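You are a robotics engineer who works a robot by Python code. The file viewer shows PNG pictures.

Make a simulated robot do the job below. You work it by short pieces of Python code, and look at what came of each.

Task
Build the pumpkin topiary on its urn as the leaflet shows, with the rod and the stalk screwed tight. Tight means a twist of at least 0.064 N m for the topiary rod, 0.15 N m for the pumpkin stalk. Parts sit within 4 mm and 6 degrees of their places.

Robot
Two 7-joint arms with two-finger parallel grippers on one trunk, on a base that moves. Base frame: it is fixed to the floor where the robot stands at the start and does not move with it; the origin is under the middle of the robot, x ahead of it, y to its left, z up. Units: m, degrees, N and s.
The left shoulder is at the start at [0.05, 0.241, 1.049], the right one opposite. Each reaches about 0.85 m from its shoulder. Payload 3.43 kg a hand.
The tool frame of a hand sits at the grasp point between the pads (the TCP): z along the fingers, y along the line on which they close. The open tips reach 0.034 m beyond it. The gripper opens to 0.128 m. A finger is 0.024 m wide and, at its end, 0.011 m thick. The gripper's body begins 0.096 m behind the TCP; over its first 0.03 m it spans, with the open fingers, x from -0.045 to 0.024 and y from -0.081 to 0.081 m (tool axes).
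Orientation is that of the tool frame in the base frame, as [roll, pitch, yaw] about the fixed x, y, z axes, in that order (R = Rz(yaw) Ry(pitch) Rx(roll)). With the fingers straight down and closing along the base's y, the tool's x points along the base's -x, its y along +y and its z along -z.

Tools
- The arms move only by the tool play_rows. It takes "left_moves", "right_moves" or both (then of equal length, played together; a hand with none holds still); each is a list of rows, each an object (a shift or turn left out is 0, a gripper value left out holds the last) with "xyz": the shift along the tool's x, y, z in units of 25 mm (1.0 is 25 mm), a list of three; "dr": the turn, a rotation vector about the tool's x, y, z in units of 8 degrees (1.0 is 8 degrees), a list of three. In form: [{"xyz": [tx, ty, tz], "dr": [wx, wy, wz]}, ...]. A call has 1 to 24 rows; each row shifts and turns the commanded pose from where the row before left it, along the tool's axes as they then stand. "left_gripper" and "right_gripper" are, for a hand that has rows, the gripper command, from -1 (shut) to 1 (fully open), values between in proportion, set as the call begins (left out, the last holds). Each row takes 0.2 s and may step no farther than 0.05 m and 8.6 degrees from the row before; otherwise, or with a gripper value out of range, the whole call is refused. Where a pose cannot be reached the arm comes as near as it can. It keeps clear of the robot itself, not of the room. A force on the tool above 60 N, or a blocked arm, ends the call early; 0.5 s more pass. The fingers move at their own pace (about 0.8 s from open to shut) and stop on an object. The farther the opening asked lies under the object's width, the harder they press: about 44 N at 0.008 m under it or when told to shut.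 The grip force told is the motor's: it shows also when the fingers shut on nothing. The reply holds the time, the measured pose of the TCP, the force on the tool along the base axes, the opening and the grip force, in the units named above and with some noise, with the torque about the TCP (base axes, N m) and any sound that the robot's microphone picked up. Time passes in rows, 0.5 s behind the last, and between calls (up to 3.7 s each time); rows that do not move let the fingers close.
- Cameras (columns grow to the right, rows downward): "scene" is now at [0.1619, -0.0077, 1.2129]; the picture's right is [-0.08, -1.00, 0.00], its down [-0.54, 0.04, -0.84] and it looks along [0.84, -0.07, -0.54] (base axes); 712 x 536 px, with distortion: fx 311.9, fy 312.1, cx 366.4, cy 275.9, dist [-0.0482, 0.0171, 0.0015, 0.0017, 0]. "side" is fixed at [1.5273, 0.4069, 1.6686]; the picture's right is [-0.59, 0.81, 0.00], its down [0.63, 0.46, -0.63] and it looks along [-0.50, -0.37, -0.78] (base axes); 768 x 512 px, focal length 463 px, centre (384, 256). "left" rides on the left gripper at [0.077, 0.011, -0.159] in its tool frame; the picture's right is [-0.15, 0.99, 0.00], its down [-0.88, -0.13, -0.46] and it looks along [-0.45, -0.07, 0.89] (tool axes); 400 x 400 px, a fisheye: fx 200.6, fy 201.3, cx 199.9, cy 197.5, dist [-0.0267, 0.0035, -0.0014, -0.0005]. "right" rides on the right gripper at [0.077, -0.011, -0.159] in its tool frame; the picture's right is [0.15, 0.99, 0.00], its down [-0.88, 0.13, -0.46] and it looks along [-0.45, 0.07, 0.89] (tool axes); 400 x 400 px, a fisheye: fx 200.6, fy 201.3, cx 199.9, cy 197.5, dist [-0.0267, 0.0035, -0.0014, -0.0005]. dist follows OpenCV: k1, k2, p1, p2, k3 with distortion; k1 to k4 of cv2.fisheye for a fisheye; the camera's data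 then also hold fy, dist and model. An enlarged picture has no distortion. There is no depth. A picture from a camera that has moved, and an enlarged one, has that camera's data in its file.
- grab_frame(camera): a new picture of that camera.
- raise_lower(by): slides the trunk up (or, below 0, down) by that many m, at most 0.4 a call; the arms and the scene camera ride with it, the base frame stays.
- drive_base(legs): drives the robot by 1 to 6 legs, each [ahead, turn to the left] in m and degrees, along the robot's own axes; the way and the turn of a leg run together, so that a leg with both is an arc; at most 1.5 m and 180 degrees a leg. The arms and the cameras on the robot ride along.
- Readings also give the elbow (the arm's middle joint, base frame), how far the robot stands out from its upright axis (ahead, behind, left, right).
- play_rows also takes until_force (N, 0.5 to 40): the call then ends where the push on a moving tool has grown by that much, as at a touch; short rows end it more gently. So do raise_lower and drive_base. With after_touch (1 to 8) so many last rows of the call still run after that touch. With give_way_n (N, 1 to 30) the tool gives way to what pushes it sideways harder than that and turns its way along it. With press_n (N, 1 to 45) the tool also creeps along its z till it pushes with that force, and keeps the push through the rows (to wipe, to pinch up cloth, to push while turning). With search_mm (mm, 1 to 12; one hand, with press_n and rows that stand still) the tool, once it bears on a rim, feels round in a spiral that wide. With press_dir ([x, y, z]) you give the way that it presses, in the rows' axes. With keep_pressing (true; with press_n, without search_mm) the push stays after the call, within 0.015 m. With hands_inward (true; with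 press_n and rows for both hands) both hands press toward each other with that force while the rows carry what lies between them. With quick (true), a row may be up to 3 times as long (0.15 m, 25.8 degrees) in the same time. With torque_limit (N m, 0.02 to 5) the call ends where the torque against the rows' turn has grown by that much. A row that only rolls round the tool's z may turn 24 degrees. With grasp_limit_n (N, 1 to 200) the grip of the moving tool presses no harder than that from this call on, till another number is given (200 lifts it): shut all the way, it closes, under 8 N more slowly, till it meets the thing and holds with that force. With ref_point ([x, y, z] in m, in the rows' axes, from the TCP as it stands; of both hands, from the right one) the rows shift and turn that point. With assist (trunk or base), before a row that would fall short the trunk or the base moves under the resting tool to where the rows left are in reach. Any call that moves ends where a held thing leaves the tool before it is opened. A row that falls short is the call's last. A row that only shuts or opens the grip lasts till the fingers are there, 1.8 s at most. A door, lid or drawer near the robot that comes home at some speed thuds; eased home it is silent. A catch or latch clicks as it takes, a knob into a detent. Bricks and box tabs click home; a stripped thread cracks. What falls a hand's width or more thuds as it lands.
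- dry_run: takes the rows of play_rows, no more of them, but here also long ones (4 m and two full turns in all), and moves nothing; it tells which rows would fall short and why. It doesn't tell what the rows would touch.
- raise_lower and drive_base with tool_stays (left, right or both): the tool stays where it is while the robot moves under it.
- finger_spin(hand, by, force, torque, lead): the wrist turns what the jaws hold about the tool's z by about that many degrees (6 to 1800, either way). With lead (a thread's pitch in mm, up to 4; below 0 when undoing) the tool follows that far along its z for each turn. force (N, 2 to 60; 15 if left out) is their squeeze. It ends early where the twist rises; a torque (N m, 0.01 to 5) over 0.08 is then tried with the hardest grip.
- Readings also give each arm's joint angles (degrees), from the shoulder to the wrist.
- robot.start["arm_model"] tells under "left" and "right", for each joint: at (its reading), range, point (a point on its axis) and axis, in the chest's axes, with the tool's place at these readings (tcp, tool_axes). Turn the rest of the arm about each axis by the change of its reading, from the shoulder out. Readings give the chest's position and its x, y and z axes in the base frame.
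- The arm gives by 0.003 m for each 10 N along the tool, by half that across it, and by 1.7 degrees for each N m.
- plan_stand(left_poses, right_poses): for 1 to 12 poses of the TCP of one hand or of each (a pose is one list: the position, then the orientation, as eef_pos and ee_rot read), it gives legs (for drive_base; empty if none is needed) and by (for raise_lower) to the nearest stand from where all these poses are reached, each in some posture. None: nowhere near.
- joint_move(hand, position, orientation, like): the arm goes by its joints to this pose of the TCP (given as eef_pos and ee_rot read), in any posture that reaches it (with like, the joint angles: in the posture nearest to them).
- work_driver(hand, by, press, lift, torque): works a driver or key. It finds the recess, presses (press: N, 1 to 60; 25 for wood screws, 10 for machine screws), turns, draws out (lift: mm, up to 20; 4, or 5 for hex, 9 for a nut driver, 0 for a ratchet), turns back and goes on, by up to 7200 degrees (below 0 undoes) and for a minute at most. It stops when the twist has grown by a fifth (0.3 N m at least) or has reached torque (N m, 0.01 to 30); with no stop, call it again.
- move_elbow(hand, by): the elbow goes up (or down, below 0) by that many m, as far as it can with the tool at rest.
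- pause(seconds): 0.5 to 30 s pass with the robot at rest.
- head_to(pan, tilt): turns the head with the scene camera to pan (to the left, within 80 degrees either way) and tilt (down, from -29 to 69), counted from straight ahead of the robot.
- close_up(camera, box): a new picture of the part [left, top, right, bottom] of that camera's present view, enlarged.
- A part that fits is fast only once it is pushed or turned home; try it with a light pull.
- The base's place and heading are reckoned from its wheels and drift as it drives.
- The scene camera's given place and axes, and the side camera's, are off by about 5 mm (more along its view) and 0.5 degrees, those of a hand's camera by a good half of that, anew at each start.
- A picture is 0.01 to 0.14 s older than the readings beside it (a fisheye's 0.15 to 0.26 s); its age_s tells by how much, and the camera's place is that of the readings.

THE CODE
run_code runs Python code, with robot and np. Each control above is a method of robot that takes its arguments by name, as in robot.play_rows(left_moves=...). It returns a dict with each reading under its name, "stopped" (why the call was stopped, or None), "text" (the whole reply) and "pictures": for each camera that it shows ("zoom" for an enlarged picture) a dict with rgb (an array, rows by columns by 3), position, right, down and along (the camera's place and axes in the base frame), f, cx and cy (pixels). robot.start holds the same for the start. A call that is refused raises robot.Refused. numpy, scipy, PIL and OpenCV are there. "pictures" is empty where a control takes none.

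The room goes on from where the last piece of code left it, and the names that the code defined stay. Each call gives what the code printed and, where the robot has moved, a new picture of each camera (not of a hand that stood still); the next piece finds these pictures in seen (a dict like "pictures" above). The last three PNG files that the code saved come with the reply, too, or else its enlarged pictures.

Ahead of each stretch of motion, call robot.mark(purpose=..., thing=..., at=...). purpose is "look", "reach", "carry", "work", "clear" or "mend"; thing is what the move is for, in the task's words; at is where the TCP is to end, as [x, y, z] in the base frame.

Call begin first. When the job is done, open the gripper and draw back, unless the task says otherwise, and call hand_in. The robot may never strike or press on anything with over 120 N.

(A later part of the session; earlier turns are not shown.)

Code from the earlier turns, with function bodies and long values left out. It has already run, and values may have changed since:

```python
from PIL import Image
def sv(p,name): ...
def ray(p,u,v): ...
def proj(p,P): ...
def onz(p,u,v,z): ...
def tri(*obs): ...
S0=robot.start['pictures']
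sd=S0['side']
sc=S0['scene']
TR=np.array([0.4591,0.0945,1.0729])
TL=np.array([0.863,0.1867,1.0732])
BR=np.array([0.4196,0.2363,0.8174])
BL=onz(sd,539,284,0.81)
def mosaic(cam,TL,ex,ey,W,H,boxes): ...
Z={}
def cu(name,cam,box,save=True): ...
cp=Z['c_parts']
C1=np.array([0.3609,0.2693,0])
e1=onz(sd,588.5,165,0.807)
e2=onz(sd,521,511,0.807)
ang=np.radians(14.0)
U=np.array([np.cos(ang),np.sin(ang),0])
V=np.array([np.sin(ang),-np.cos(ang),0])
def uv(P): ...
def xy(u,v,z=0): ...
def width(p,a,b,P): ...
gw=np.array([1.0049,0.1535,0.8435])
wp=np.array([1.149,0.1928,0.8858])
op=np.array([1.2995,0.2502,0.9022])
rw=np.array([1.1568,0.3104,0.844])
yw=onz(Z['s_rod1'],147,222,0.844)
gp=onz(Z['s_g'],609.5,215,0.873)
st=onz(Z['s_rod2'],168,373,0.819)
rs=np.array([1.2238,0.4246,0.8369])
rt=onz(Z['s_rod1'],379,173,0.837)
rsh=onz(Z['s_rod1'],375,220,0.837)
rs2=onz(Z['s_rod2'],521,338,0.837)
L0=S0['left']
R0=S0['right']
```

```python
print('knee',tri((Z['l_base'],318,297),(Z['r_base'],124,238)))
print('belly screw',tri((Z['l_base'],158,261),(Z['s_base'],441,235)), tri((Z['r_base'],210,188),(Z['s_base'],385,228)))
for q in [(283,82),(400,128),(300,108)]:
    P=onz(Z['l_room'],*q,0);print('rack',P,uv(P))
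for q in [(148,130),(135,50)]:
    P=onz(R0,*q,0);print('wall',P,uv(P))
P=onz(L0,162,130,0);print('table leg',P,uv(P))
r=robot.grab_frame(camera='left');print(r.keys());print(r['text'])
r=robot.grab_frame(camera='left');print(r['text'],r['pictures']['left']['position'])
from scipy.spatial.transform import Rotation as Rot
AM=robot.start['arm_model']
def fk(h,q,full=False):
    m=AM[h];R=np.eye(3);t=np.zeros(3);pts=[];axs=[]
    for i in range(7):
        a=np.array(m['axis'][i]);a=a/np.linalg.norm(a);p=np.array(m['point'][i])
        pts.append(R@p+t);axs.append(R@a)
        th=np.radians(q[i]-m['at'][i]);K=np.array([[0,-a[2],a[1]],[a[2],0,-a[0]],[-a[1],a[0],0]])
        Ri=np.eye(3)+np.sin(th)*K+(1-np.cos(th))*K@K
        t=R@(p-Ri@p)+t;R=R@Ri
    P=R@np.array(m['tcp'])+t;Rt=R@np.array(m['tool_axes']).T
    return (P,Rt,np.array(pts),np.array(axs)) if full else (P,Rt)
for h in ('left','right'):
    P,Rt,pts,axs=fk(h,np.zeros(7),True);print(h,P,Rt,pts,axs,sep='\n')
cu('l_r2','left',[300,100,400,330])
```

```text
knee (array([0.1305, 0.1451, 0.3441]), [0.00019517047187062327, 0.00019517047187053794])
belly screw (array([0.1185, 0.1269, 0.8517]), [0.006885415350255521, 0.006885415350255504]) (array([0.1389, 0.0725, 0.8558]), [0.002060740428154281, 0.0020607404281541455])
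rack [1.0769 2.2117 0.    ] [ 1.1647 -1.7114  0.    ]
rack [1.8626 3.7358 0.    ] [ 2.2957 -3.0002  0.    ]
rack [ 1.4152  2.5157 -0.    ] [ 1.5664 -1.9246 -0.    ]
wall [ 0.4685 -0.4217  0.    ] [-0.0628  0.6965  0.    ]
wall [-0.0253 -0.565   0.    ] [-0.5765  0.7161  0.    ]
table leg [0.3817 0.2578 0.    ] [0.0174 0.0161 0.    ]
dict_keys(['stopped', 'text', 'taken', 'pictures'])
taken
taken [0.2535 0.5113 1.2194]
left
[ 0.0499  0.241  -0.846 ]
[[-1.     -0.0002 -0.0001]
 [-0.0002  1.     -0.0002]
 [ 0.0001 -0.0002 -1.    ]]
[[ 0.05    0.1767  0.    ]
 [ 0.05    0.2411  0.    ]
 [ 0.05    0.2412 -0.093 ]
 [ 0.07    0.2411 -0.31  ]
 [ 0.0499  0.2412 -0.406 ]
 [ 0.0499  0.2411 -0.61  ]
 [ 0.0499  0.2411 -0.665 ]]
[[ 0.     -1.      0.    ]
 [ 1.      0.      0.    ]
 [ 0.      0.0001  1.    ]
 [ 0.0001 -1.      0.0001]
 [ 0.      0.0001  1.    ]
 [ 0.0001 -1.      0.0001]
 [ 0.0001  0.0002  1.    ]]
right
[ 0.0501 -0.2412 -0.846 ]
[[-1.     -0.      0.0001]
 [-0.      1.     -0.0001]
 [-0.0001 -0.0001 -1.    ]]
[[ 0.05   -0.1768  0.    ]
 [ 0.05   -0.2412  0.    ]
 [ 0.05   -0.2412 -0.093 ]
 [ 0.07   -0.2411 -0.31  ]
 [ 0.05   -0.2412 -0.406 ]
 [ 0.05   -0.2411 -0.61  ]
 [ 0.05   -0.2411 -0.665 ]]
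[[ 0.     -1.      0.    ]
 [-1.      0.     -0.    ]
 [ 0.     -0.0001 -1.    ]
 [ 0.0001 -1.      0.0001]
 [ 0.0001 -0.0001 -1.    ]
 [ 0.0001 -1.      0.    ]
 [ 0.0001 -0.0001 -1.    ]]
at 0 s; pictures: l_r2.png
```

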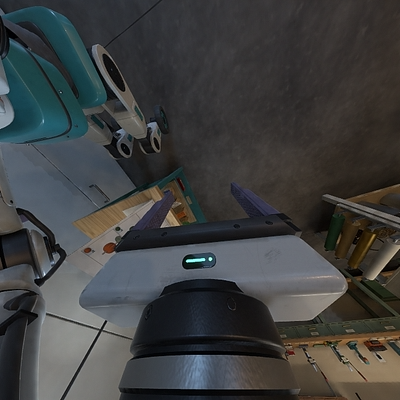

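```python
from scipy.optimize import least_squares
Zv=np.array([0,0,1.])
def ori(az,tilt):
    # az: table azimuth (deg, from +u toward +v) the fingers lean toward; camera on the low side
    a=np.cos(np.radians(az))*U+np.sin(np.radians(az))*V;t=np.radians(tilt)
    z=np.sin(t)*a-np.cos(t)*Zv;x=-np.cos(t)*a-np.sin(t)*Zv
    return np.stack([x,np.cross(z,x),z],1)
def Rz(d): return Rot.from_euler('z',d,degrees=True).as_matrix()
def swivel(h,pts):
    s,e,w=pts[1],pts[3],pts[5];n=(w-s)/np.linalg.norm(w-s)
    dn=-Zv+n*n[2];dn/=np.linalg.norm(dn);out=np.cross(n,dn)*(1 if h=='left' else -1)
    return np.degrees(np.arctan2((e-s)@out,(e-s)@dn))
def ik(h,P,R,chest,Rc,sw,q0=None):
    Pc=Rc.T@(P-chest);Rl=Rc.T@R;rg=np.array(AM[h]['range'])
    q0=np.clip(np.array(AM[h]['at'] if q0 is None else q0,float),rg[:,0]+.5,rg[:,1]-.5)
    def f(q):
        p,r,pts,_=fk(h,q,True)
        return np.r_[(p-Pc)*100,Rot.from_matrix(r@Rl.T).as_rotvec()*20,(swivel(h,pts)-sw)*0.01]
    s=least_squares(f,q0,bounds=(rg[:,0],rg[:,1]))
    p,r,pts,_=fk(h,s.x,True)
    return s.x,np.linalg.norm(s.fun[:6]),(Rc@pts.T).T+chest,swivel(h,pts)
LEAF=np.array([TL+a*(TR-TL)+b*(BL-TL) for a in np.linspace(0,1,42) for b in np.linspace(0,1,30)])
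def leafclear(pts):
    ps=np.vstack([np.linspace(pts[1],pts[3],30),np.linspace(pts[3],pts[5],30)])
    return np.min(np.linalg.norm(ps[:,None]-LEAF[None],axis=2))
def test(uc,vc,hd,sws=(60,90,120)):
    chest=xy(uc,vc,1.225);Rc=Rz(14-hd)
    L=[('rodpick',(0.75,0.076,0.858),172,0),('rodset',(0.265,0.345,1.025),180,90),
       ('gw',(0.603,0.26,0.853),130,33),('op',(0.906,0.24,0.875),80,33),('rw',(0.782,0.145,0.853),90,33),('yw',(0.672,0.158,0.86),130,0),('gp',(0.579,0.147,0.865),170,0),('st',(0.914,0.144,0.86),90,0),
       ('gw_hi',(0.275,0.345,1.19),170,33),('gw_lo',(0.275,0.345,0.92),180,33),('op_hi',(0.275,0.345,1.23),170,33),('st_hi',(0.265,0.345,1.21),120,0)]
    for h,LL in (('left',L),('right',[('rodtop',(0.265,0.345,1.2),90,0),('rodtop',(0.265,0.345,1.1),90,0)])):
      for n,p,az,t in LL:
        for sw in sws:
            q,e,pts,s=ik(h,xy(*p),ori(az,t),chest,Rc,sw)
            print(h[0],n,sw,'err %.2f'%e,np.round(q).astype(int),'sw %.0f'%s,'elb',uv(pts[3]).round(2),'clear %.3f'%leafclear(pts))
test(0.31,-0.19,97)
r=robot.dry_run(left_moves=[{'xyz':[0,0,1]}]);print(r)
```

```text
l rodpick 60 err 0.05 [ 36 -13  79 127 137 115   7] sw -43 elb [0.47 0.07 0.98] clear 0.073
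l rodpick 90 err 0.07 [ 36 -13  79 127 137 115   7] sw -43 elb [0.47 0.07 0.98] clear 0.074
l rodpick 120 err 0.08 [ 36 -13  79 127 138 115   8] sw -43 elb [0.47 0.06 0.98] clear 0.074
l rodset 60 err 0.08 [ 96 -23 144  78 130 113  37] sw -137 elb [0.4  0.16 1.24] clear 0.079
l rodset 90 err 0.09 [ 96 -23 144  77 130 113  37] sw -137 elb [0.4  0.16 1.24] clear 0.079
l rodset 120 err 0.10 [ 96 -23 144  77 130 113  37] sw -137 elb [0.4  0.16 1.24] clear 0.079
l gw 60 err 0.15 [ 77 -23 113 117 138  95  44] sw -95 elb [0.41 0.16 1.15] clear 0.069
l gw 90 err 0.18 [ 77 -23 112 117 138  96  44] sw -95 elb [0.41 0.16 1.15] clear 0.068
l gw 120 err 0.22 [ 77 -23 112 116 138  96  45] sw -95 elb [0.41 0.16 1.15] clear 0.068
l op 60 err 0.05 [ 48  10  88  97 164  97 102] sw -52 elb [0.59 0.12 1.02] clear 0.128
l op 90 err 0.07 [ 48  10  88  97 164  97 102] sw -52 elb [0.59 0.12 1.02] clear 0.128
l op 120 err 0.08 [ 48  10  88  97 164  97 102] sw -52 elb [0.59 0.12 1.02] clear 0.128
l rw 60 err 0.07 [ 51  -6 105 124 164 109  74] sw -60 elb [0.5  0.12 1.03] clear 0.057
l rw 90 err 0.08 [ 51  -6 105 124 164 109  74] sw -60 elb [0.5  0.12 1.03] clear 0.057
l rw 120 err 0.10 [ 51  -6 105 124 164 109  74] sw -60 elb [0.5  0.12 1.02] clear 0.057
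l yw 60 err 0.05 [ 32 -23  59 123 137 115  73] sw -42 elb [0.42 0.04 0.98] clear 0.087
l yw 90 err 0.07 [ 32 -23  59 123 137 115  73] sw -42 elb [0.42 0.04 0.98] clear 0.088
l yw 120 err 0.08 [ 32 -23  59 123 137 115  73] sw -42 elb [0.42 0.04 0.98] clear 0.088
l gp 60 err 0.84 [115 -23 147 130 102  42   6] sw -136 elb [0.4  0.14 1.33] clear 0.126
l gp 90 err 0.84 [115 -23 147 130 102  42   6] sw -136 elb [0.4  0.14 1.33] clear 0.126
l gp 120 err 0.84 [115 -23 147 130 102  42   6] sw -136 elb [0.4  0.14 1.33] clear 0.126
l st 60 err 0.07 [ 31  20  69  88 155 115 107] sw -23 elb [0.65 0.05 0.98] clear 0.200
l st 90 err 0.10 [ 31  20  69  88 156 115 107] sw -23 elb [0.65 0.05 0.98] clear 0.200
l st 120 err 0.13 [ 31  20  69  88 156 115 107] sw -23 elb [0.65 0.05 0.98] clear 0.200
l gw_hi 60 err 5.42 [132 -23 147  60  73  94  90] sw -139 elb [0.41 0.1  1.41] clear 0.319
l gw_hi 90 err 5.42 [132 -23 147  60  73  94  90] sw -139 elb [0.41 0.1  1.41] clear 0.319
l gw_hi 120 err 5.42 [132 -23 147  60  73  94  90] sw -139 elb [0.41 0.1  1.41] clear 0.319
l gw_lo 60 err 4.64 [102 -23 147  62  84  76  60] sw -142 elb [0.4  0.16 1.27] clear 0.137
l gw_lo 90 err 4.64 [102 -23 147  62  84  76  60] sw -142 elb [0.4  0.16 1.27] clear 0.137
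l gw_lo 120 err 4.64 [102 -23 147  62  84  76  60] sw -142 elb [0.4  0.16 1.27] clear 0.137
l op_hi 60 err 4.59 [136 -23 147  57  72  96  94] sw -138 elb [0.41 0.09 1.42] clear 0.328
l op_hi 90 err 4.59 [136 -23 147  57  72  96  94] sw -138 elb [0.41 0.09 1.42] clear 0.328
l op_hi 120 err 4.59 [136 -23 147  57  72  96  94] sw -138 elb [0.41 0.09 1.42] clear 0.328
l st_hi 60 err 3.16 [116 -23 142   7  49 114 172] sw 62 elb [0.4  0.14 1.34] clear 0.268
l st_hi 90 err 3.16 [116 -23 142   8  49 114 172] sw 90 elb [0.4  0.14 1.34] clear 0.268
l st_hi 120 err 3.16 [116 -23 142   8  49 114 172] sw 120 elb [0.4  0.14 1.34] clear 0.268
r rodtop 60 err 0.01 [ 105  -10  -65   37  -99  115 -139] sw 74 elb [0.1  0.13 1.31] clear 0.248
r rodtop 90 err 0.00 [ 110   -8  -80   37  -83  110 -139] sw 90 elb [0.09 0.12 1.33] clear 0.269
r rodtop 120 err 0.00 [ 119   -9 -107   37  -55  101 -142] sw 120 elb [0.1  0.1  1.37] clear 0.304
r rodtop 60 err 0.00 [  88   -6  -58   53 -112  113 -133] sw 60 elb [0.08 0.14 1.22] clear 0.160
r rodtop 90 err 0.00 [ 100   -2  -85   53  -85  100 -131] sw 90 elb [0.06 0.14 1.28] clear 0.217
r rodtop 120 err 0.00 [ 113   -3 -111   53  -58   87 -136] sw 120 elb [0.07 0.12 1.34] clear 0.265
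{'stopped': None, 'text': 'every row is in reach', 'every row is in reach': '', 'pictures': {}}
at 0 s; pictures: scene, side
```

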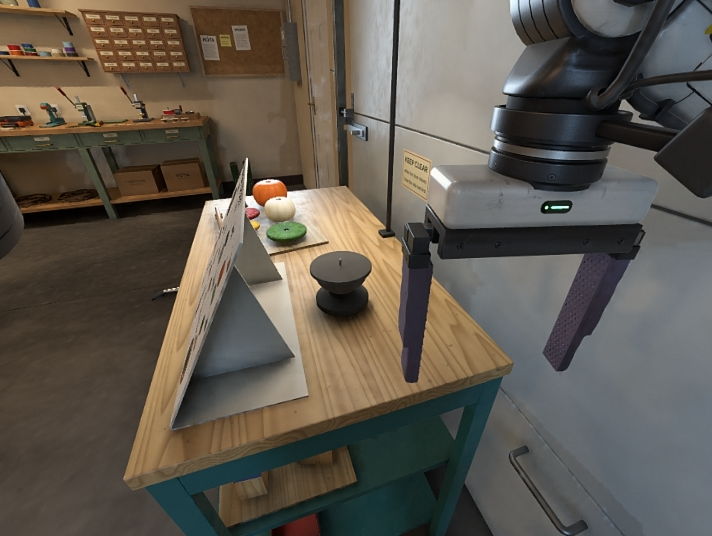

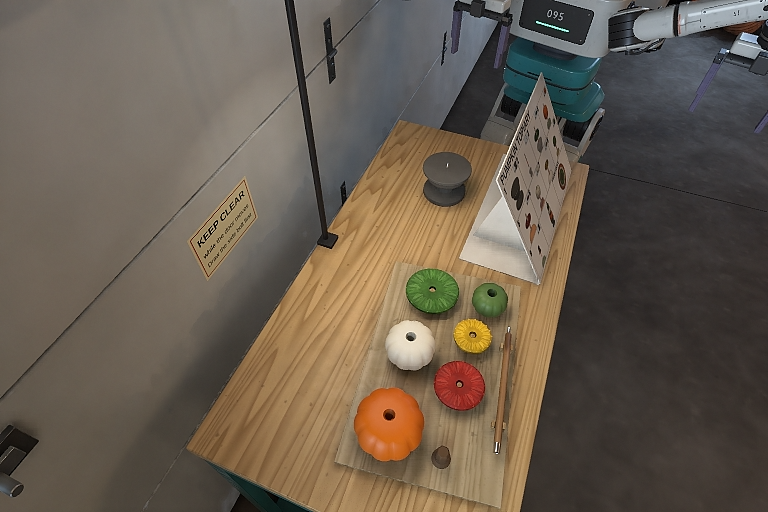

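```python
QN=np.array([100,30,-75,90,-80,100,-90.])
def test(uc,vc,hd,sws=(60,90,120)):
    chest=xy(uc,vc,1.225);Rc=Rz(14-hd)
    L=[('rodpick',(0.75,0.076,0.858),172,0),('rodset',(0.265,0.345,1.025),180,90),
       ('gw',(0.603,0.26,0.853),130,33),('op',(0.906,0.24,0.875),80,33),('rw',(0.782,0.145,0.853),90,33),('yw',(0.672,0.158,0.86),130,0),('gp',(0.579,0.147,0.865),170,0),('st',(0.914,0.144,0.86),90,0),
       ('gw_hi',(0.275,0.345,1.19),170,33),('gw_lo',(0.275,0.345,0.92),180,33),('op_hi',(0.275,0.345,1.23),170,33),('st_hi',(0.265,0.345,1.21),120,0)]
    for h,LL in (('left',L),('right',[('rodtop',(0.265,0.345,1.2),30,0),('rodtop',(0.265,0.345,1.1),0,0)])):
      for n,p,az,t in LL:
        for sw in sws:
            q,e,pts,s=ik(h,xy(*p),ori(az,t),chest,Rc,sw,QN)
            print(h[0],n,sw,'err %.2f'%e,np.round(q).astype(int),'sw %.0f'%s,'elb',uv(pts[3]).round(2),'clear %.3f'%leafclear(pts))
test(0.31,-0.19,97)
```

```text
l rodpick 60 err 0.07 [ -37  138  -40  127 -138    1 -172] sw 179 elb [0.74 0.06 1.39] clear 0.307
l rodpick 90 err 0.06 [ -37  138  -40  127 -138    1 -172] sw 179 elb [0.74 0.06 1.39] clear 0.307
l rodpick 120 err 0.04 [ -37  139  -40  127 -138    1 -172] sw 179 elb [0.74 0.06 1.39] clear 0.307
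l rodset 60 err 0.01 [  73   39 -101   78 -164  -47 -124] sw 99 elb [0.69 0.15 1.15] clear 0.125
l rodset 90 err 0.00 [  73   39 -101   78 -164  -47 -124] sw 99 elb [0.69 0.15 1.15] clear 0.125
l rodset 120 err 0.00 [  88   34 -126   78 -138  -53 -139] sw 120 elb [0.67 0.17 1.2 ] clear 0.125
l gw 60 err 0.08 [  98   85 -134  117 -113   25 -172] sw 112 elb [ 0.84 -0.03  1.22] clear 0.219
l gw 90 err 0.04 [ 103   85 -140  117 -113   24 -172] sw 113 elb [ 0.84 -0.03  1.22] clear 0.219
l gw 120 err 0.00 [ 110   84 -147  117 -113   23 -171] sw 114 elb [ 0.84 -0.03  1.22] clear 0.220
l op 60 err 0.07 [ 119  115 -134   97 -109   42 -172] sw 93 elb [ 0.84 -0.17  1.16] clear 0.355
l op 90 err 0.01 [ 117  114 -133   97 -108   41 -172] sw 94 elb [ 0.84 -0.17  1.16] clear 0.355
l op 120 err 0.00 [  65  105 -101   97  -98   22 -164] sw 120 elb [ 0.85 -0.13  1.25] clear 0.355
l rw 60 err 0.03 [ 112  135 -135  124 -124   43 -172] sw 90 elb [ 0.79 -0.27  1.13] clear 0.348
l rw 90 err 0.00 [ 112  135 -135  124 -124   43 -172] sw 90 elb [ 0.79 -0.27  1.13] clear 0.348
l rw 120 err 0.00 [  78  119 -123  124 -139   22 -139] sw 120 elb [ 0.84 -0.21  1.24] clear 0.348
l yw 60 err 0.72 [ 119   88 -147  124 -107   67 -172] sw 106 elb [ 0.85 -0.05  1.22] clear 0.202
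l yw 90 err 0.72 [ 119   88 -147  124 -107   67 -172] sw 106 elb [ 0.85 -0.04  1.22] clear 0.202
l yw 120 err 0.72 [ 118   88 -147  124 -107   67 -172] sw 106 elb [ 0.85 -0.04  1.22] clear 0.202
l gp 60 err 2.75 [ 111   62 -147  135 -117   60 -172] sw 118 elb [0.79 0.07 1.27] clear 0.112
l gp 90 err 2.75 [ 111   62 -147  135 -117   60 -172] sw 118 elb [0.79 0.07 1.27] clear 0.112
l gp 120 err 2.75 [ 111   62 -147  135 -117   60 -172] sw 118 elb [0.79 0.07 1.27] clear 0.112
l st 60 err 2.98 [  41  103  -77   96  -91   54 -172] sw 123 elb [ 0.85 -0.1   1.27] clear 0.355
l st 90 err 2.98 [  39  103  -75   96  -90   53 -172] sw 123 elb [ 0.85 -0.1   1.27] clear 0.355
l st 120 err 2.98 [  37  103  -74   96  -90   53 -172] sw 124 elb [ 0.85 -0.1   1.27] clear 0.355
l gw_hi 60 err 5.26 [  94   29  -67   97  -90   81 -172] sw 75 elb [0.65 0.18 1.25] clear 0.241
l gw_hi 90 err 5.26 [  95   30  -67   97  -90   81 -172] sw 75 elb [0.65 0.18 1.26] clear 0.242
l gw_hi 120 err 5.26 [  95   30  -67   97  -90   81 -172] sw 76 elb [0.65 0.18 1.26] clear 0.243
l gw_lo 60 err 5.29 [ 113   16 -147  100  -92    3 -172] sw 142 elb [0.58 0.18 1.33] clear 0.076
l gw_lo 90 err 5.29 [ 113   16 -147  100  -92    3 -172] sw 142 elb [0.58 0.18 1.33] clear 0.076
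l gw_lo 120 err 5.29 [ 113   16 -147  100  -92    3 -172] sw 142 elb [0.58 0.18 1.33] clear 0.076
l op_hi 60 err 5.44 [  95   26  -59   93  -90   88 -172] sw 69 elb [0.63 0.19 1.26] clear 0.242
l op_hi 90 err 5.44 [  95   26  -60   93  -90   88 -172] sw 69 elb [0.63 0.19 1.26] clear 0.243
l op_hi 120 err 5.44 [  95   26  -60   93  -90   88 -172] sw 69 elb [0.63 0.19 1.26] clear 0.244
l st_hi 60 err 0.01 [ 106   -1  -70   46  -91  115 -153] sw 79 elb [0.48 0.18 1.32] clear 0.242
l st_hi 90 err 0.00 [ 111    0  -81   45  -81  111 -154] sw 90 elb [0.49 0.17 1.34] clear 0.258
l st_hi 120 err 0.00 [ 122   -1 -109   45  -54  100 -158] sw 120 elb [0.49 0.15 1.38] clear 0.295
r rodtop 60 err 5.46 [ 104    2  -71   65  -90  108 -172] sw 81 elb [0.03 0.13 1.31] clear 0.244
r rodtop 90 err 5.46 [ 104    2  -72   65  -90  108 -172] sw 82 elb [0.03 0.13 1.31] clear 0.244
r rodtop 120 err 5.46 [ 104    2  -72   65  -90  108 -172] sw 82 elb [0.03 0.13 1.31] clear 0.245
r rodtop 60 err 11.43 [ 111   10 -100   93  -90   79 -172] sw 109 elb [-0.    0.11  1.33] clear 0.231
r rodtop 90 err 11.43 [ 111   10 -100   93  -90   78 -172] sw 109 elb [-0.    0.11  1.33] clear 0.231
r rodtop 120 err 11.43 [ 111   10 -100   93  -90   78 -172] sw 109 elb [-0.    0.11  1.33] clear 0.231
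at 0 s; pictures: none, as the robot has not moved
```

```python
QN=np.array([80,30,-75,90,90,-80,0.])
test(0.31,-0.19,97)
```

```text
l rodpick 60 err 0.00 [ 141  141 -140  127   54 -103  -76] sw 60 elb [ 0.76 -0.22  1.04] clear 0.307
l rodpick 90 err 0.00 [ 113  121 -132  127   67  -80  -63] sw 90 elb [ 0.83 -0.21  1.16] clear 0.307
l rodpick 120 err 0.00 [ 54 110 -92 127  76 -54 -53] sw 120 elb [ 0.85 -0.14  1.27] clear 0.307
l rodset 60 err 0.00 [ 44  34 -52  78 143 -51 -91] sw 60 elb [0.68 0.1  1.04] clear 0.119
l rodset 90 err 0.00 [  55   38  -72   78  164  -47 -104] sw 76 elb [0.69 0.12 1.08] clear 0.123
l rodset 120 err 0.01 [  55   38  -72   78  164  -47 -104] sw 76 elb [0.69 0.12 1.08] clear 0.123
l gw 60 err 0.00 [-17  49   9 117  60 -66 -20] sw 60 elb [ 0.78 -0.12  1.03] clear 0.220
l gw 90 err 0.00 [-18  74  -7 117  67 -43  -6] sw 90 elb [ 0.84 -0.08  1.13] clear 0.220
l gw 120 err 0.00 [ 110   84 -147  117   67  -23    9] sw 114 elb [ 0.84 -0.03  1.22] clear 0.220
l op 60 err 0.00 [ 149  133 -137   97   58  -64   -6] sw 60 elb [ 0.79 -0.17  1.05] clear 0.355
l op 90 err 0.00 [ 122  116 -135   97   71  -44    6] sw 90 elb [ 0.84 -0.17  1.15] clear 0.355
l op 120 err 0.00 [  65  105 -101   97   82  -22   16] sw 120 elb [ 0.85 -0.13  1.25] clear 0.355
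l rw 60 err 0.01 [ 127  147 -135  124   55  -57   -5] sw 71 elb [ 0.75 -0.28  1.06] clear 0.348
l rw 90 err 0.00 [ 112  136 -135  124   56  -43    8] sw 90 elb [ 0.79 -0.27  1.13] clear 0.348
l rw 120 err 0.00 [  78  119 -122  124   41  -22   41] sw 120 elb [ 0.84 -0.21  1.24] clear 0.348
l yw 60 err 0.00 [ -15   52   11  123   55 -103  -13] sw 60 elb [ 0.79 -0.11  1.04] clear 0.211
l yw 90 err 0.00 [-22  78   2 123  69 -80   0] sw 90 elb [ 0.84 -0.08  1.16] clear 0.211
l yw 120 err 0.01 [ 120   89 -147  123   74  -67    4] sw 105 elb [ 0.85 -0.05  1.22] clear 0.211
l gp 60 err 0.00 [   0   53  -13  131   54 -105  -32] sw 60 elb [ 0.79 -0.06  1.04] clear 0.128
l gp 90 err 0.00 [ 39  76 -63 131  66 -81 -18] sw 90 elb [ 0.83 -0.01  1.16] clear 0.128
l gp 120 err 0.00 [ 114   69 -147  131   73  -59  -10] sw 115 elb [0.81 0.04 1.26] clear 0.128
l st 60 err 0.00 [ 155  126 -140   88   57  -98  -18] sw 60 elb [ 0.81 -0.14  1.06] clear 0.355
l st 90 err 0.00 [ 126  110 -135   88   79  -79  -10] sw 90 elb [ 0.85 -0.14  1.16] clear 0.355
l st 120 err 0.00 [ 51 101 -84  88 100 -58  -9] sw 120 elb [ 0.85 -0.1   1.25] clear 0.355
l gw_hi 60 err 0.00 [ 87  23 -54  83  91 -93 -14] sw 60 elb [0.61 0.19 1.22] clear 0.207
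l gw_hi 90 err 0.00 [107  30 -86  83 114 -73 -18] sw 90 elb [0.65 0.17 1.31] clear 0.280
l gw_hi 120 err 0.00 [ 129   26 -119   83  142  -57  -32] sw 120 elb [0.63 0.13 1.4 ] clear 0.322
l gw_lo 60 err 0.00 [ 58  25 -59  81  79 -73 -39] sw 60 elb [0.63 0.15 1.08] clear 0.072
l gw_lo 90 err 0.00 [ 79  30 -93  81 102 -53 -39] sw 90 elb [0.65 0.18 1.17] clear 0.106
l gw_lo 120 err 0.00 [  99   24 -125   81  134  -36  -52] sw 120 elb [0.62 0.19 1.26] clear 0.130
l op_hi 60 err 0.00 [ 92  21 -53  78  93 -95 -14] sw 60 elb [0.6  0.19 1.25] clear 0.221
l op_hi 90 err 0.00 [111  28 -85  78 117 -77 -19] sw 90 elb [0.64 0.17 1.33] clear 0.291
l op_hi 120 err 0.00 [ 131   24 -118   78  145  -62  -32] sw 120 elb [0.63 0.12 1.41] clear 0.333
l st_hi 60 err 0.01 [ 107   -1  -70   46   89 -115   27] sw 79 elb [0.48 0.18 1.32] clear 0.243
l st_hi 90 err 0.00 [ 111    0  -81   45   99 -111   26] sw 90 elb [0.49 0.17 1.34] clear 0.258
l st_hi 120 err 0.00 [ 122   -1 -109   45  126 -100   22] sw 120 elb [0.49 0.15 1.38] clear 0.295
r rodtop 60 err 0.01 [ 105  -10  -65   37   81 -115  -19] sw 74 elb [0.1  0.13 1.31] clear 0.248
r rodtop 90 err 0.00 [ 110   -8  -80   37   97 -110  -19] sw 90 elb [0.09 0.12 1.33] clear 0.269
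r rodtop 120 err 0.00 [ 119   -9 -107   37  125 -101  -22] sw 120 elb [0.1  0.1  1.37] clear 0.304
r rodtop 60 err 0.00 [  88   -6  -58   53   68 -113  -43] sw 60 elb [0.08 0.14 1.22] clear 0.160
r rodtop 90 err 0.00 [ 100   -2  -85   53   95 -100  -41] sw 90 elb [0.06 0.14 1.28] clear 0.217
r rodtop 120 err 0.00 [ 113   -3 -111   53  122  -87  -46] sw 120 elb [0.07 0.12 1.34] clear 0.265
at 0 s; pictures: none, as the robot has not moved
```

```python
LOG=[]
def show(r,hs=('left','right')):
    global last
    last=r;LOG.append({k:v for k,v in r.items() if k!='pictures'})
    print('stopped:',r['stopped'])
    for ln in r['text'].split('\n'):
        if any(ln.startswith(o+'_') for o in ('left','right') if o not in hs): continue
        print('  ',ln)
robot.mark(purpose='reach',thing='topiary rod',at=xy(0.783,0.068,1.238).round(3).tolist())
r=robot.raise_lower(by=0.18);show(r)
if r['stopped'] is None:
    r=robot.drive_base(legs=[[0,93.9],[0.597,0],[0.999,-177]]);show(r)
    x,y,h=r['robot x, y, heading'];print(uv([x,y,0]),14-h)
```

```text
stopped: None
   clock: 2.9
   left_eef_pos: [0.3298, 0.5009, 1.2388]
   left_ee_rot: [-179.9, -0.1, 180.0]
   left_ft_force: [-0.8, 0.8, 0.5]
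   left_ft_torque: [-0.02, -0.01, -0.03]
   left_opening: 0.1279
   left_grip_force: 0.1
   left_joint angles: [109.4, -5.0, 64.3, 91.8, 67.7, 115.1, 83.7]
   left_elbow: [0.34, 0.2315, 1.3411]
   right_eef_pos: [0.3495, -0.131, 1.1927]
   right_ee_rot: [179.9, 0.0, -179.9]
   right_ft_force: [0.5, 0.6, -0.5]
   right_ft_torque: [-0.02, 0.02, 0.02]
   right_opening: 0.1279
   right_grip_force: 0.0
   right_joint angles: [102.3, 33.6, -64.5, 111.6, -66.6, 115.0, -94.3]
   right_elbow: [0.3108, -0.3979, 1.2915]
   trunk travel left (down, up): [-0.4, 0.001]
   robot x, y, heading: [-0.0028, 0.0003, 0.1]
   stands out: [0.4, 0.28, 0.582, 0.466]
   chest position: [0.001, 0.0006, 1.2283]
   chest axes: [[1.0, 0.0, -0.0002], [0.0, 1.0, -0.0001], [0.0002, 0.0001, 1.0]]
   head pan, tilt: [-4.8, 32.6]
stopped: None
   clock: 17.8
   left_eef_pos: [1.1018, 0.374, 1.2384]
   left_ee_rot: [-180.0, 0.0, 94.7]
   left_ft_force: [-1.0, 0.5, -0.3]
   left_ft_torque: [-0.01, -0.02, 0.0]
   left_opening: 0.1279
   left_grip_force: 0.2
   left_joint angles: [109.4, -5.0, 64.2, 91.7, 67.7, 115.2, 83.7]
   left_elbow: [0.8318, 0.3433, 1.3383]
   right_eef_pos: [0.4739, 0.3025, 1.1923]
   right_ee_rot: [179.9, 0.0, 94.8]
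   right_ft_force: [-0.5, 0.2, 0.5]
   right_ft_torque: [0.01, 0.03, -0.01]
   right_opening: 0.1279
   right_grip_force: 0.0
   right_joint angles: [102.3, 33.6, -64.4, 111.6, -66.7, 115.1, -94.3]
   right_elbow: [0.2073, 0.3204, 1.2918]
   trunk travel left (down, up): [-0.4, 0.001]
   robot x, y, heading: [0.5774, 0.6595, -85.5]
   stands out: [0.4, 0.28, 0.582, 0.466]
   chest position: [0.5754, 0.6605, 1.2285]
   chest axes: [[0.0826, -0.9966, -0.0002], [0.9966, 0.0826, 0.0001], [-0.0001, -0.0002, 1.0]]
   head pan, tilt: [-4.8, 32.6]
   cut short: leg 3
[ 0.3045 -0.3262  0.    ] 99.5
at 18 s; pictures: scene, right, left, side
```

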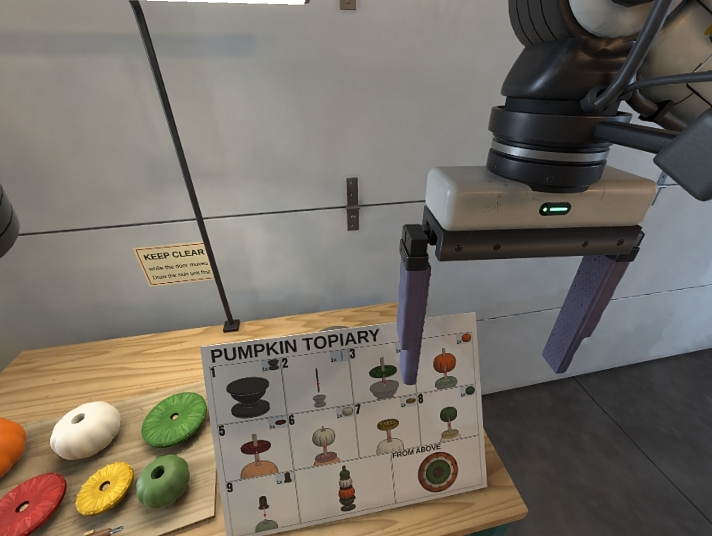

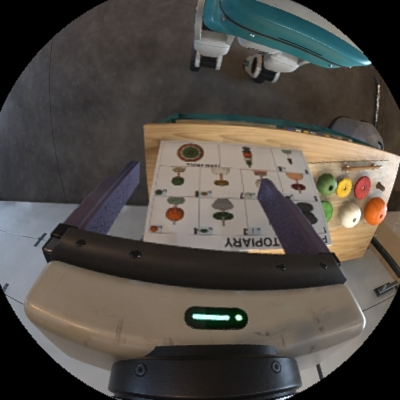

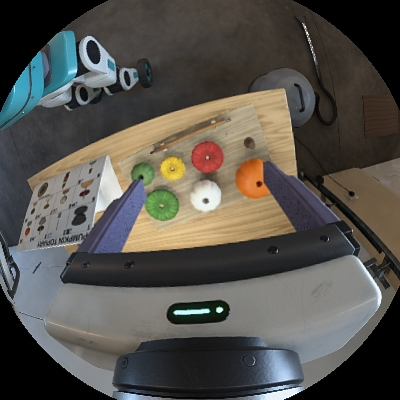

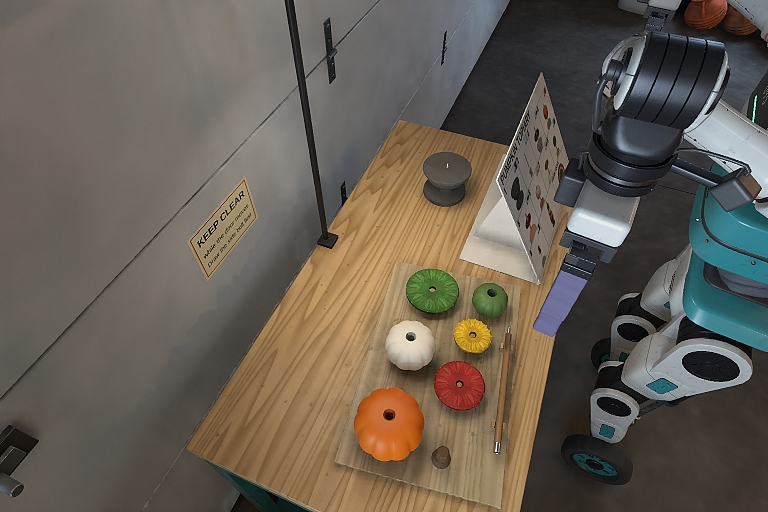

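```python
S1=dict(seen)
cu('c_leaf','scene',[190,300,500,535])
robot.mark(purpose='look',thing='lamp over the urn',at=last['left_eef_pos'])
r=robot.head_to(pan=20,tilt=18);show(r,())
print(uv(last['left_eef_pos']),uv(last['right_eef_pos']))
cu('l_parts','left',[110,95,290,250])
```

```text
stopped: None
   clock: 19.0
   trunk travel left (down, up): [-0.4, 0.001]
   robot x, y, heading: [0.5774, 0.6594, -85.5]
   stands out: [0.399, 0.28, 0.582, 0.466]
   chest position: [0.5755, 0.6606, 1.2285]
   chest axes: [[0.0825, -0.9966, 0.0], [0.9966, 0.0825, 0.0], [0.0, 0.0, 1.0]]
   head pan, tilt: [20.1, 18.1]
[0.7444 0.0775 1.2384] [ 0.1177 -0.005   1.1923]
at 19 s; pictures: scene, side, c_leaf.png, l_parts.png
```

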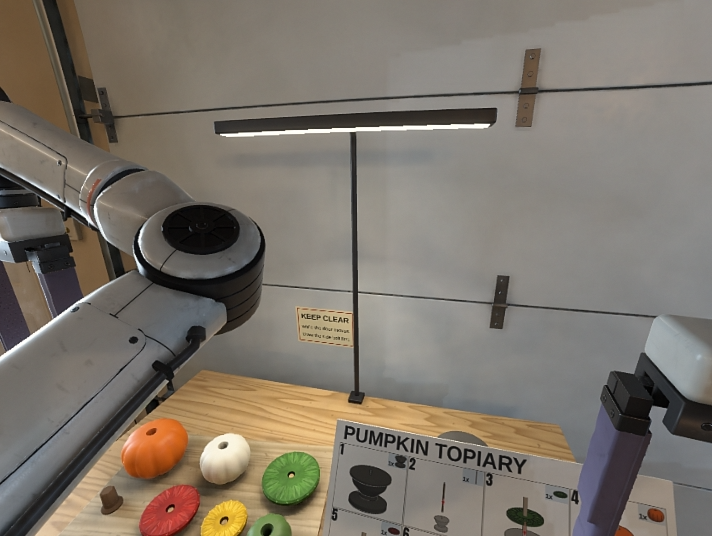

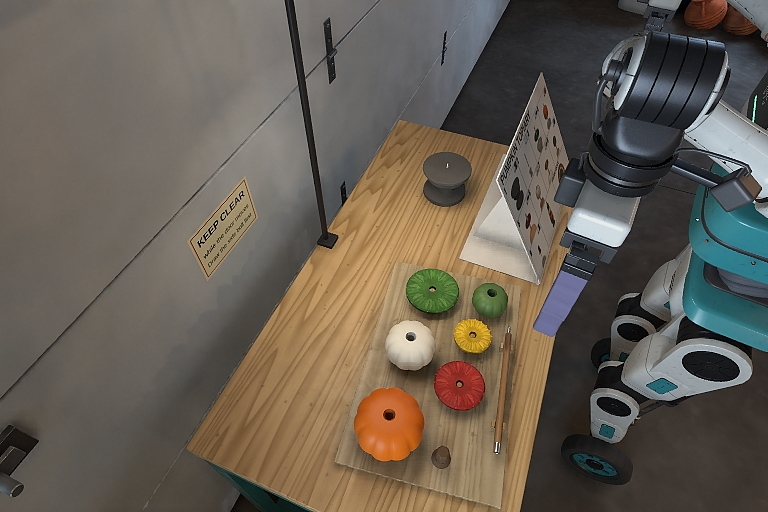

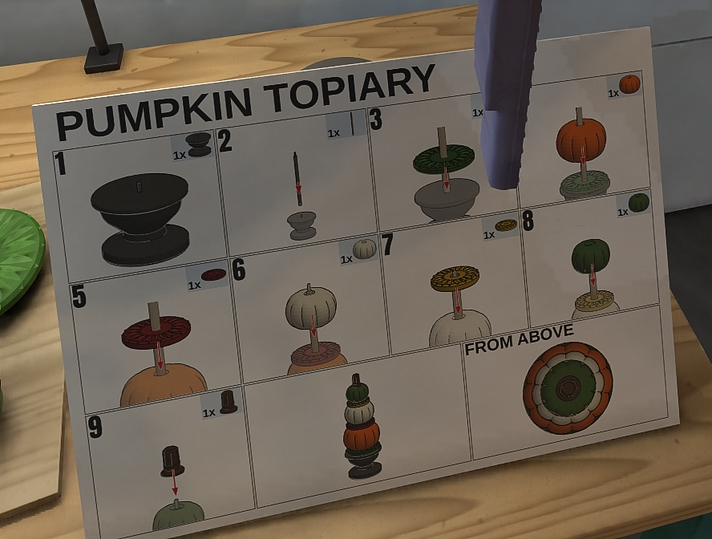

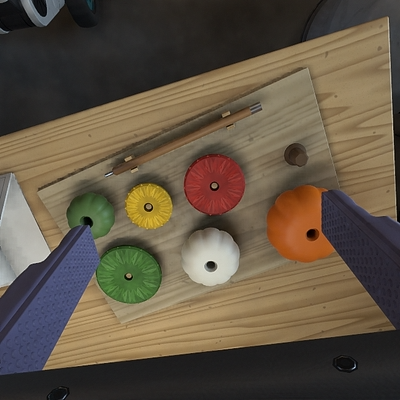

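```python
S2=dict(seen);c=S2['scene']
def onv(p,a,b,v):
    o,d=ray(p,a,b);return o+d*(v-(o-C1)@V)/(d@V)
print('pole foot',uv(onz(c,357,396,0.82)))
for v in (0.35,0.45,0.5,0.55): print(v,uv(onv(c,215,133,v)),uv(onv(c,497,122,v)))
print('orange',uv(onz(c,151,431.5,0.902)),uv(op));print('white',uv(onz(c,222.5,445,0.886)),uv(wp));print('gw',uv(onz(c,290,475,0.8435)),uv(gw))
print('TL',uv(onz(c,336,420,1.073)),uv(TL))
l=Z['l_parts']
for n,a,b,P in (('orange',312.5,235,op),('white',210.5,266,wp),('gw',129,277,gw),('rw',214.5,186,rw),('yw',149,207,yw),('gp',87,221,gp),('rs',260,105.5,rs2),('rt',105.5,175.5,rt)):
    print(n,uv(onz(l,a,b,P[2])),uv(P))
print('table edge',uv(onz(l,0,137,0.807)),uv(onz(l,389,16,0.807)), uv(onz(S1['right'],143,124,0.807)))
print('wheel',uv(tri((S2['side'],596,465),(S1['left'],148,73))[0]),'knee',uv(tri((S2['side'],615,408),(S1['left'],128,78))[0]), 'front',uv(onz(S2['side'],561,452,0.1)))
cu('c_lamp','scene',[200,60,520,220]);cu('s_legs','side',[540,280,768,500])
```

```text
pole foot [0.473  0.5491 0.82  ]
0.35 [0.6719 0.35   1.4874] [0.217  0.35   1.4906]
0.45 [0.7424 0.45   1.5012] [0.199  0.45   1.5049]
0.5 [0.7777 0.5    1.508 ] [0.1899 0.5    1.512 ]
0.55 [0.813  0.55   1.5149] [0.1809 0.55   1.5192]
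orange [0.8573 0.2527 0.902 ] [0.9061 0.2456 0.9022]
white [0.697  0.2663 0.886 ] [0.7462 0.2649 0.8858]
gw [0.5485 0.2622 0.8435] [0.5969 0.2682 0.8435]
TL [0.423  0.1895 1.073 ] [0.4672 0.2016 1.0732]
orange [0.8621 0.2578 0.9022] [0.9061 0.2456 0.9022]
white [0.703  0.2701 0.8858] [0.7462 0.2649 0.8858]
gw [0.5567 0.2697 0.8435] [0.5969 0.2682 0.8435]
rw [0.7439 0.1607 0.844 ] [0.7822 0.1527 0.844 ]
yw [0.636  0.1616 0.844 ] [0.6723 0.1578 0.844 ]
gp [0.5452 0.1454 0.873 ] [0.5794 0.1471 0.873 ]
rs [0.8377 0.0714 0.837 ] [0.875  0.0592 0.837 ]
rt [0.5893 0.0962 0.837 ] [0.6226 0.0939 0.837 ]
table edge [ 0.4498 -0.0029  0.807 ] [1.0327 0.0191 0.807 ] [-0.0377 -0.0325  0.807 ]
wheel [ 0.5223 -0.318   0.0779] knee [ 0.4767 -0.2587  0.396 ] front [ 0.5359 -0.2133  0.1   ]
at 19 s; pictures: c_lamp.png, s_legs.png
```

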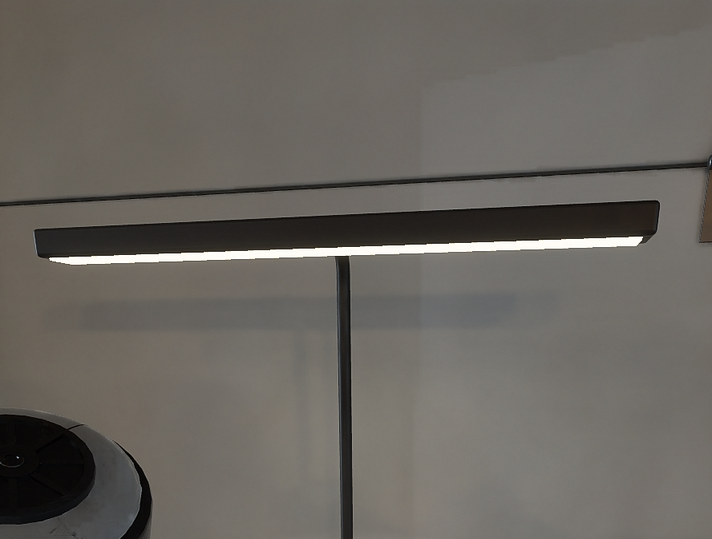

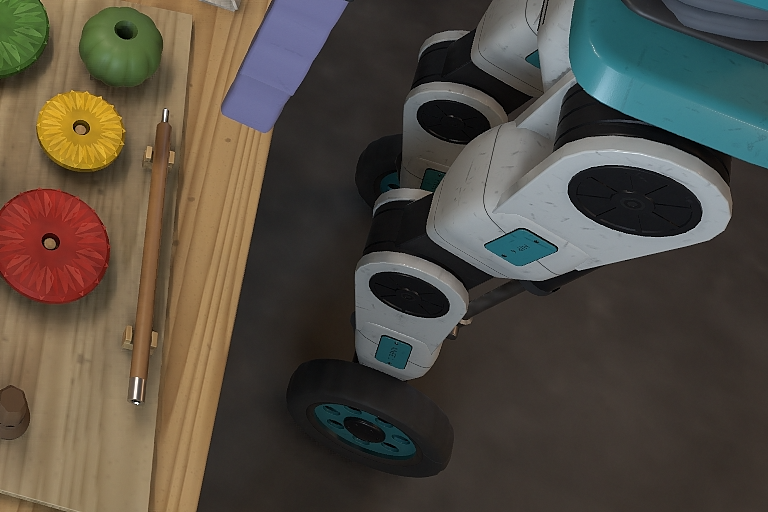

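```python
fw=Rz(last['robot x, y, heading'][2])[:,0]
robot.mark(purpose='reach',thing='topiary rod',at=(np.array(last['left_eef_pos'])+0.135*fw).round(3).tolist())
r=robot.drive_base(legs=[[0.135,0]]);show(r)
```

```text
stopped: stopped in leg 1: the robot was blocked (the scanner: something stands in the base's way); the commanded pose is now the measured one
   clock: 22.4
   left_eef_pos: [1.1048, 0.3372, 1.2375]
   left_ee_rot: [-180.0, 0.0, 94.7]
   left_ft_force: [0.3, -0.1, 0.0]
   left_ft_torque: [0.0, 0.0, 0.0]
   left_opening: 0.1279
   left_grip_force: 0.0
   left_joint angles: [109.4, -4.9, 64.2, 91.7, 67.7, 115.2, 83.7]
   left_elbow: [0.8375, 0.3053, 1.3384]
   right_eef_pos: [0.4766, 0.2656, 1.1934]
   right_ee_rot: [179.9, 0.0, 94.7]
   right_ft_force: [0.1, 0.8, 0.2]
   right_ft_torque: [-0.02, 0.01, -0.01]
   right_opening: 0.1279
   right_grip_force: 0.1
   right_joint angles: [102.3, 33.6, -64.4, 111.6, -66.7, 115.1, -94.4]
   right_elbow: [0.2101, 0.2815, 1.2926]
   trunk travel left (down, up): [-0.4, 0.001]
   robot x, y, heading: [0.5761, 0.6214, -85.1]
   stands out: [0.399, 0.28, 0.582, 0.466]
   chest position: [0.5783, 0.6227, 1.2292]
   chest axes: [[0.0824, -0.9966, 0.0], [0.9966, 0.0824, 0.0], [0.0, 0.0, 1.0]]
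   head pan, tilt: [20.1, 18.1]
   stops so far: 1
   stopped in leg 1: the robot was blocked (the scanner: something stands in the base's way); the commanded pose is now the measured one
at 22 s; pictures: scene, right, left, side
```

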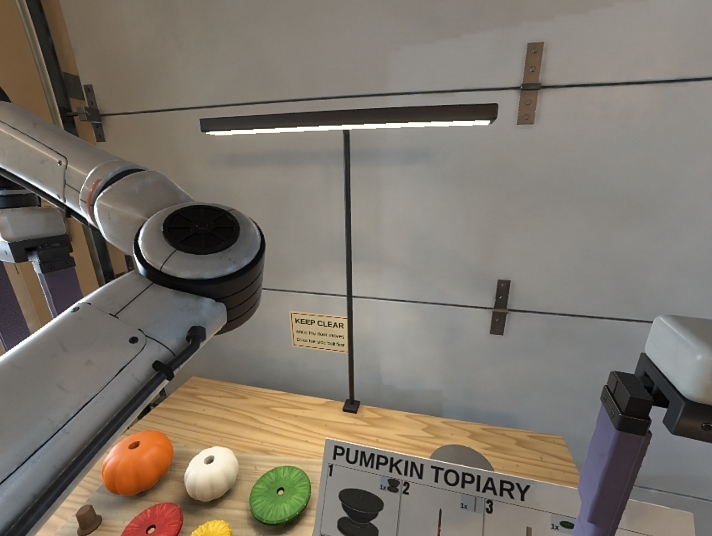

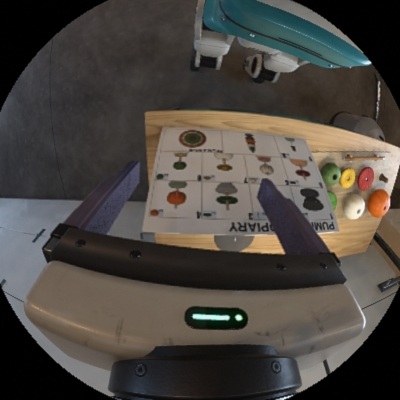

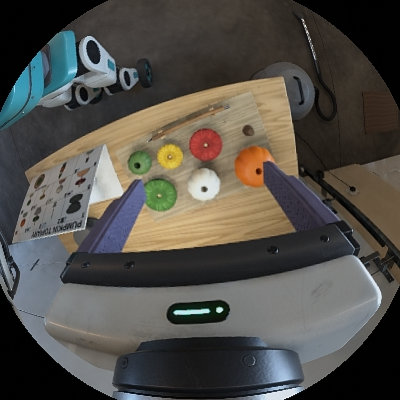

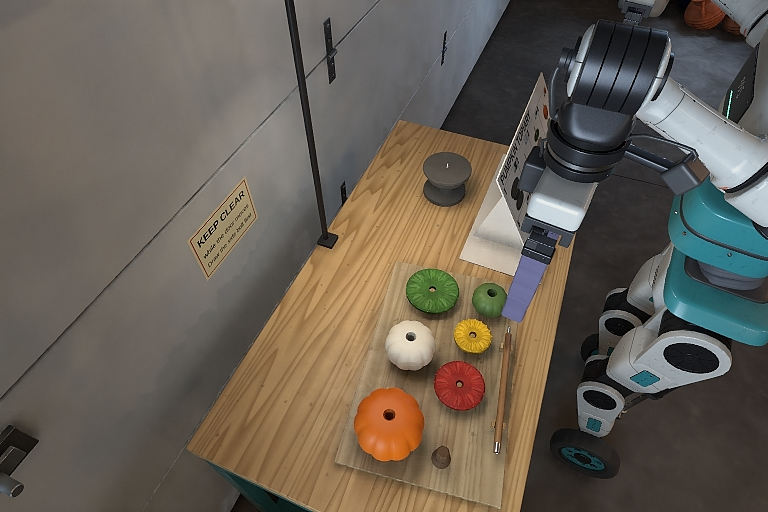

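```python
S3=dict(seen)
print('lamp',uv(tri((S2['scene'],215,133),(S3['scene'],201,131.5))[0]),uv(tri((S2['scene'],497,122),(S3['scene'],498,119))[0]))
cu('l_parts3','left',[115,90,285,225]);cu('r_urn','right',[195,210,275,270]);cu('c_urn3','scene',[405,410,525,500])
for n in ('l_parts3','r_urn'):
    Image.fromarray(Z[n]['rgb']).resize((1000,1000),Image.LANCZOS).save(n+'.png')
```

```text
lamp [0.7574 0.4711 1.5036] [0.1842 0.5307 1.5164]
at 22 s; pictures: c_urn3.png, l_parts3.png, r_urn.png
```

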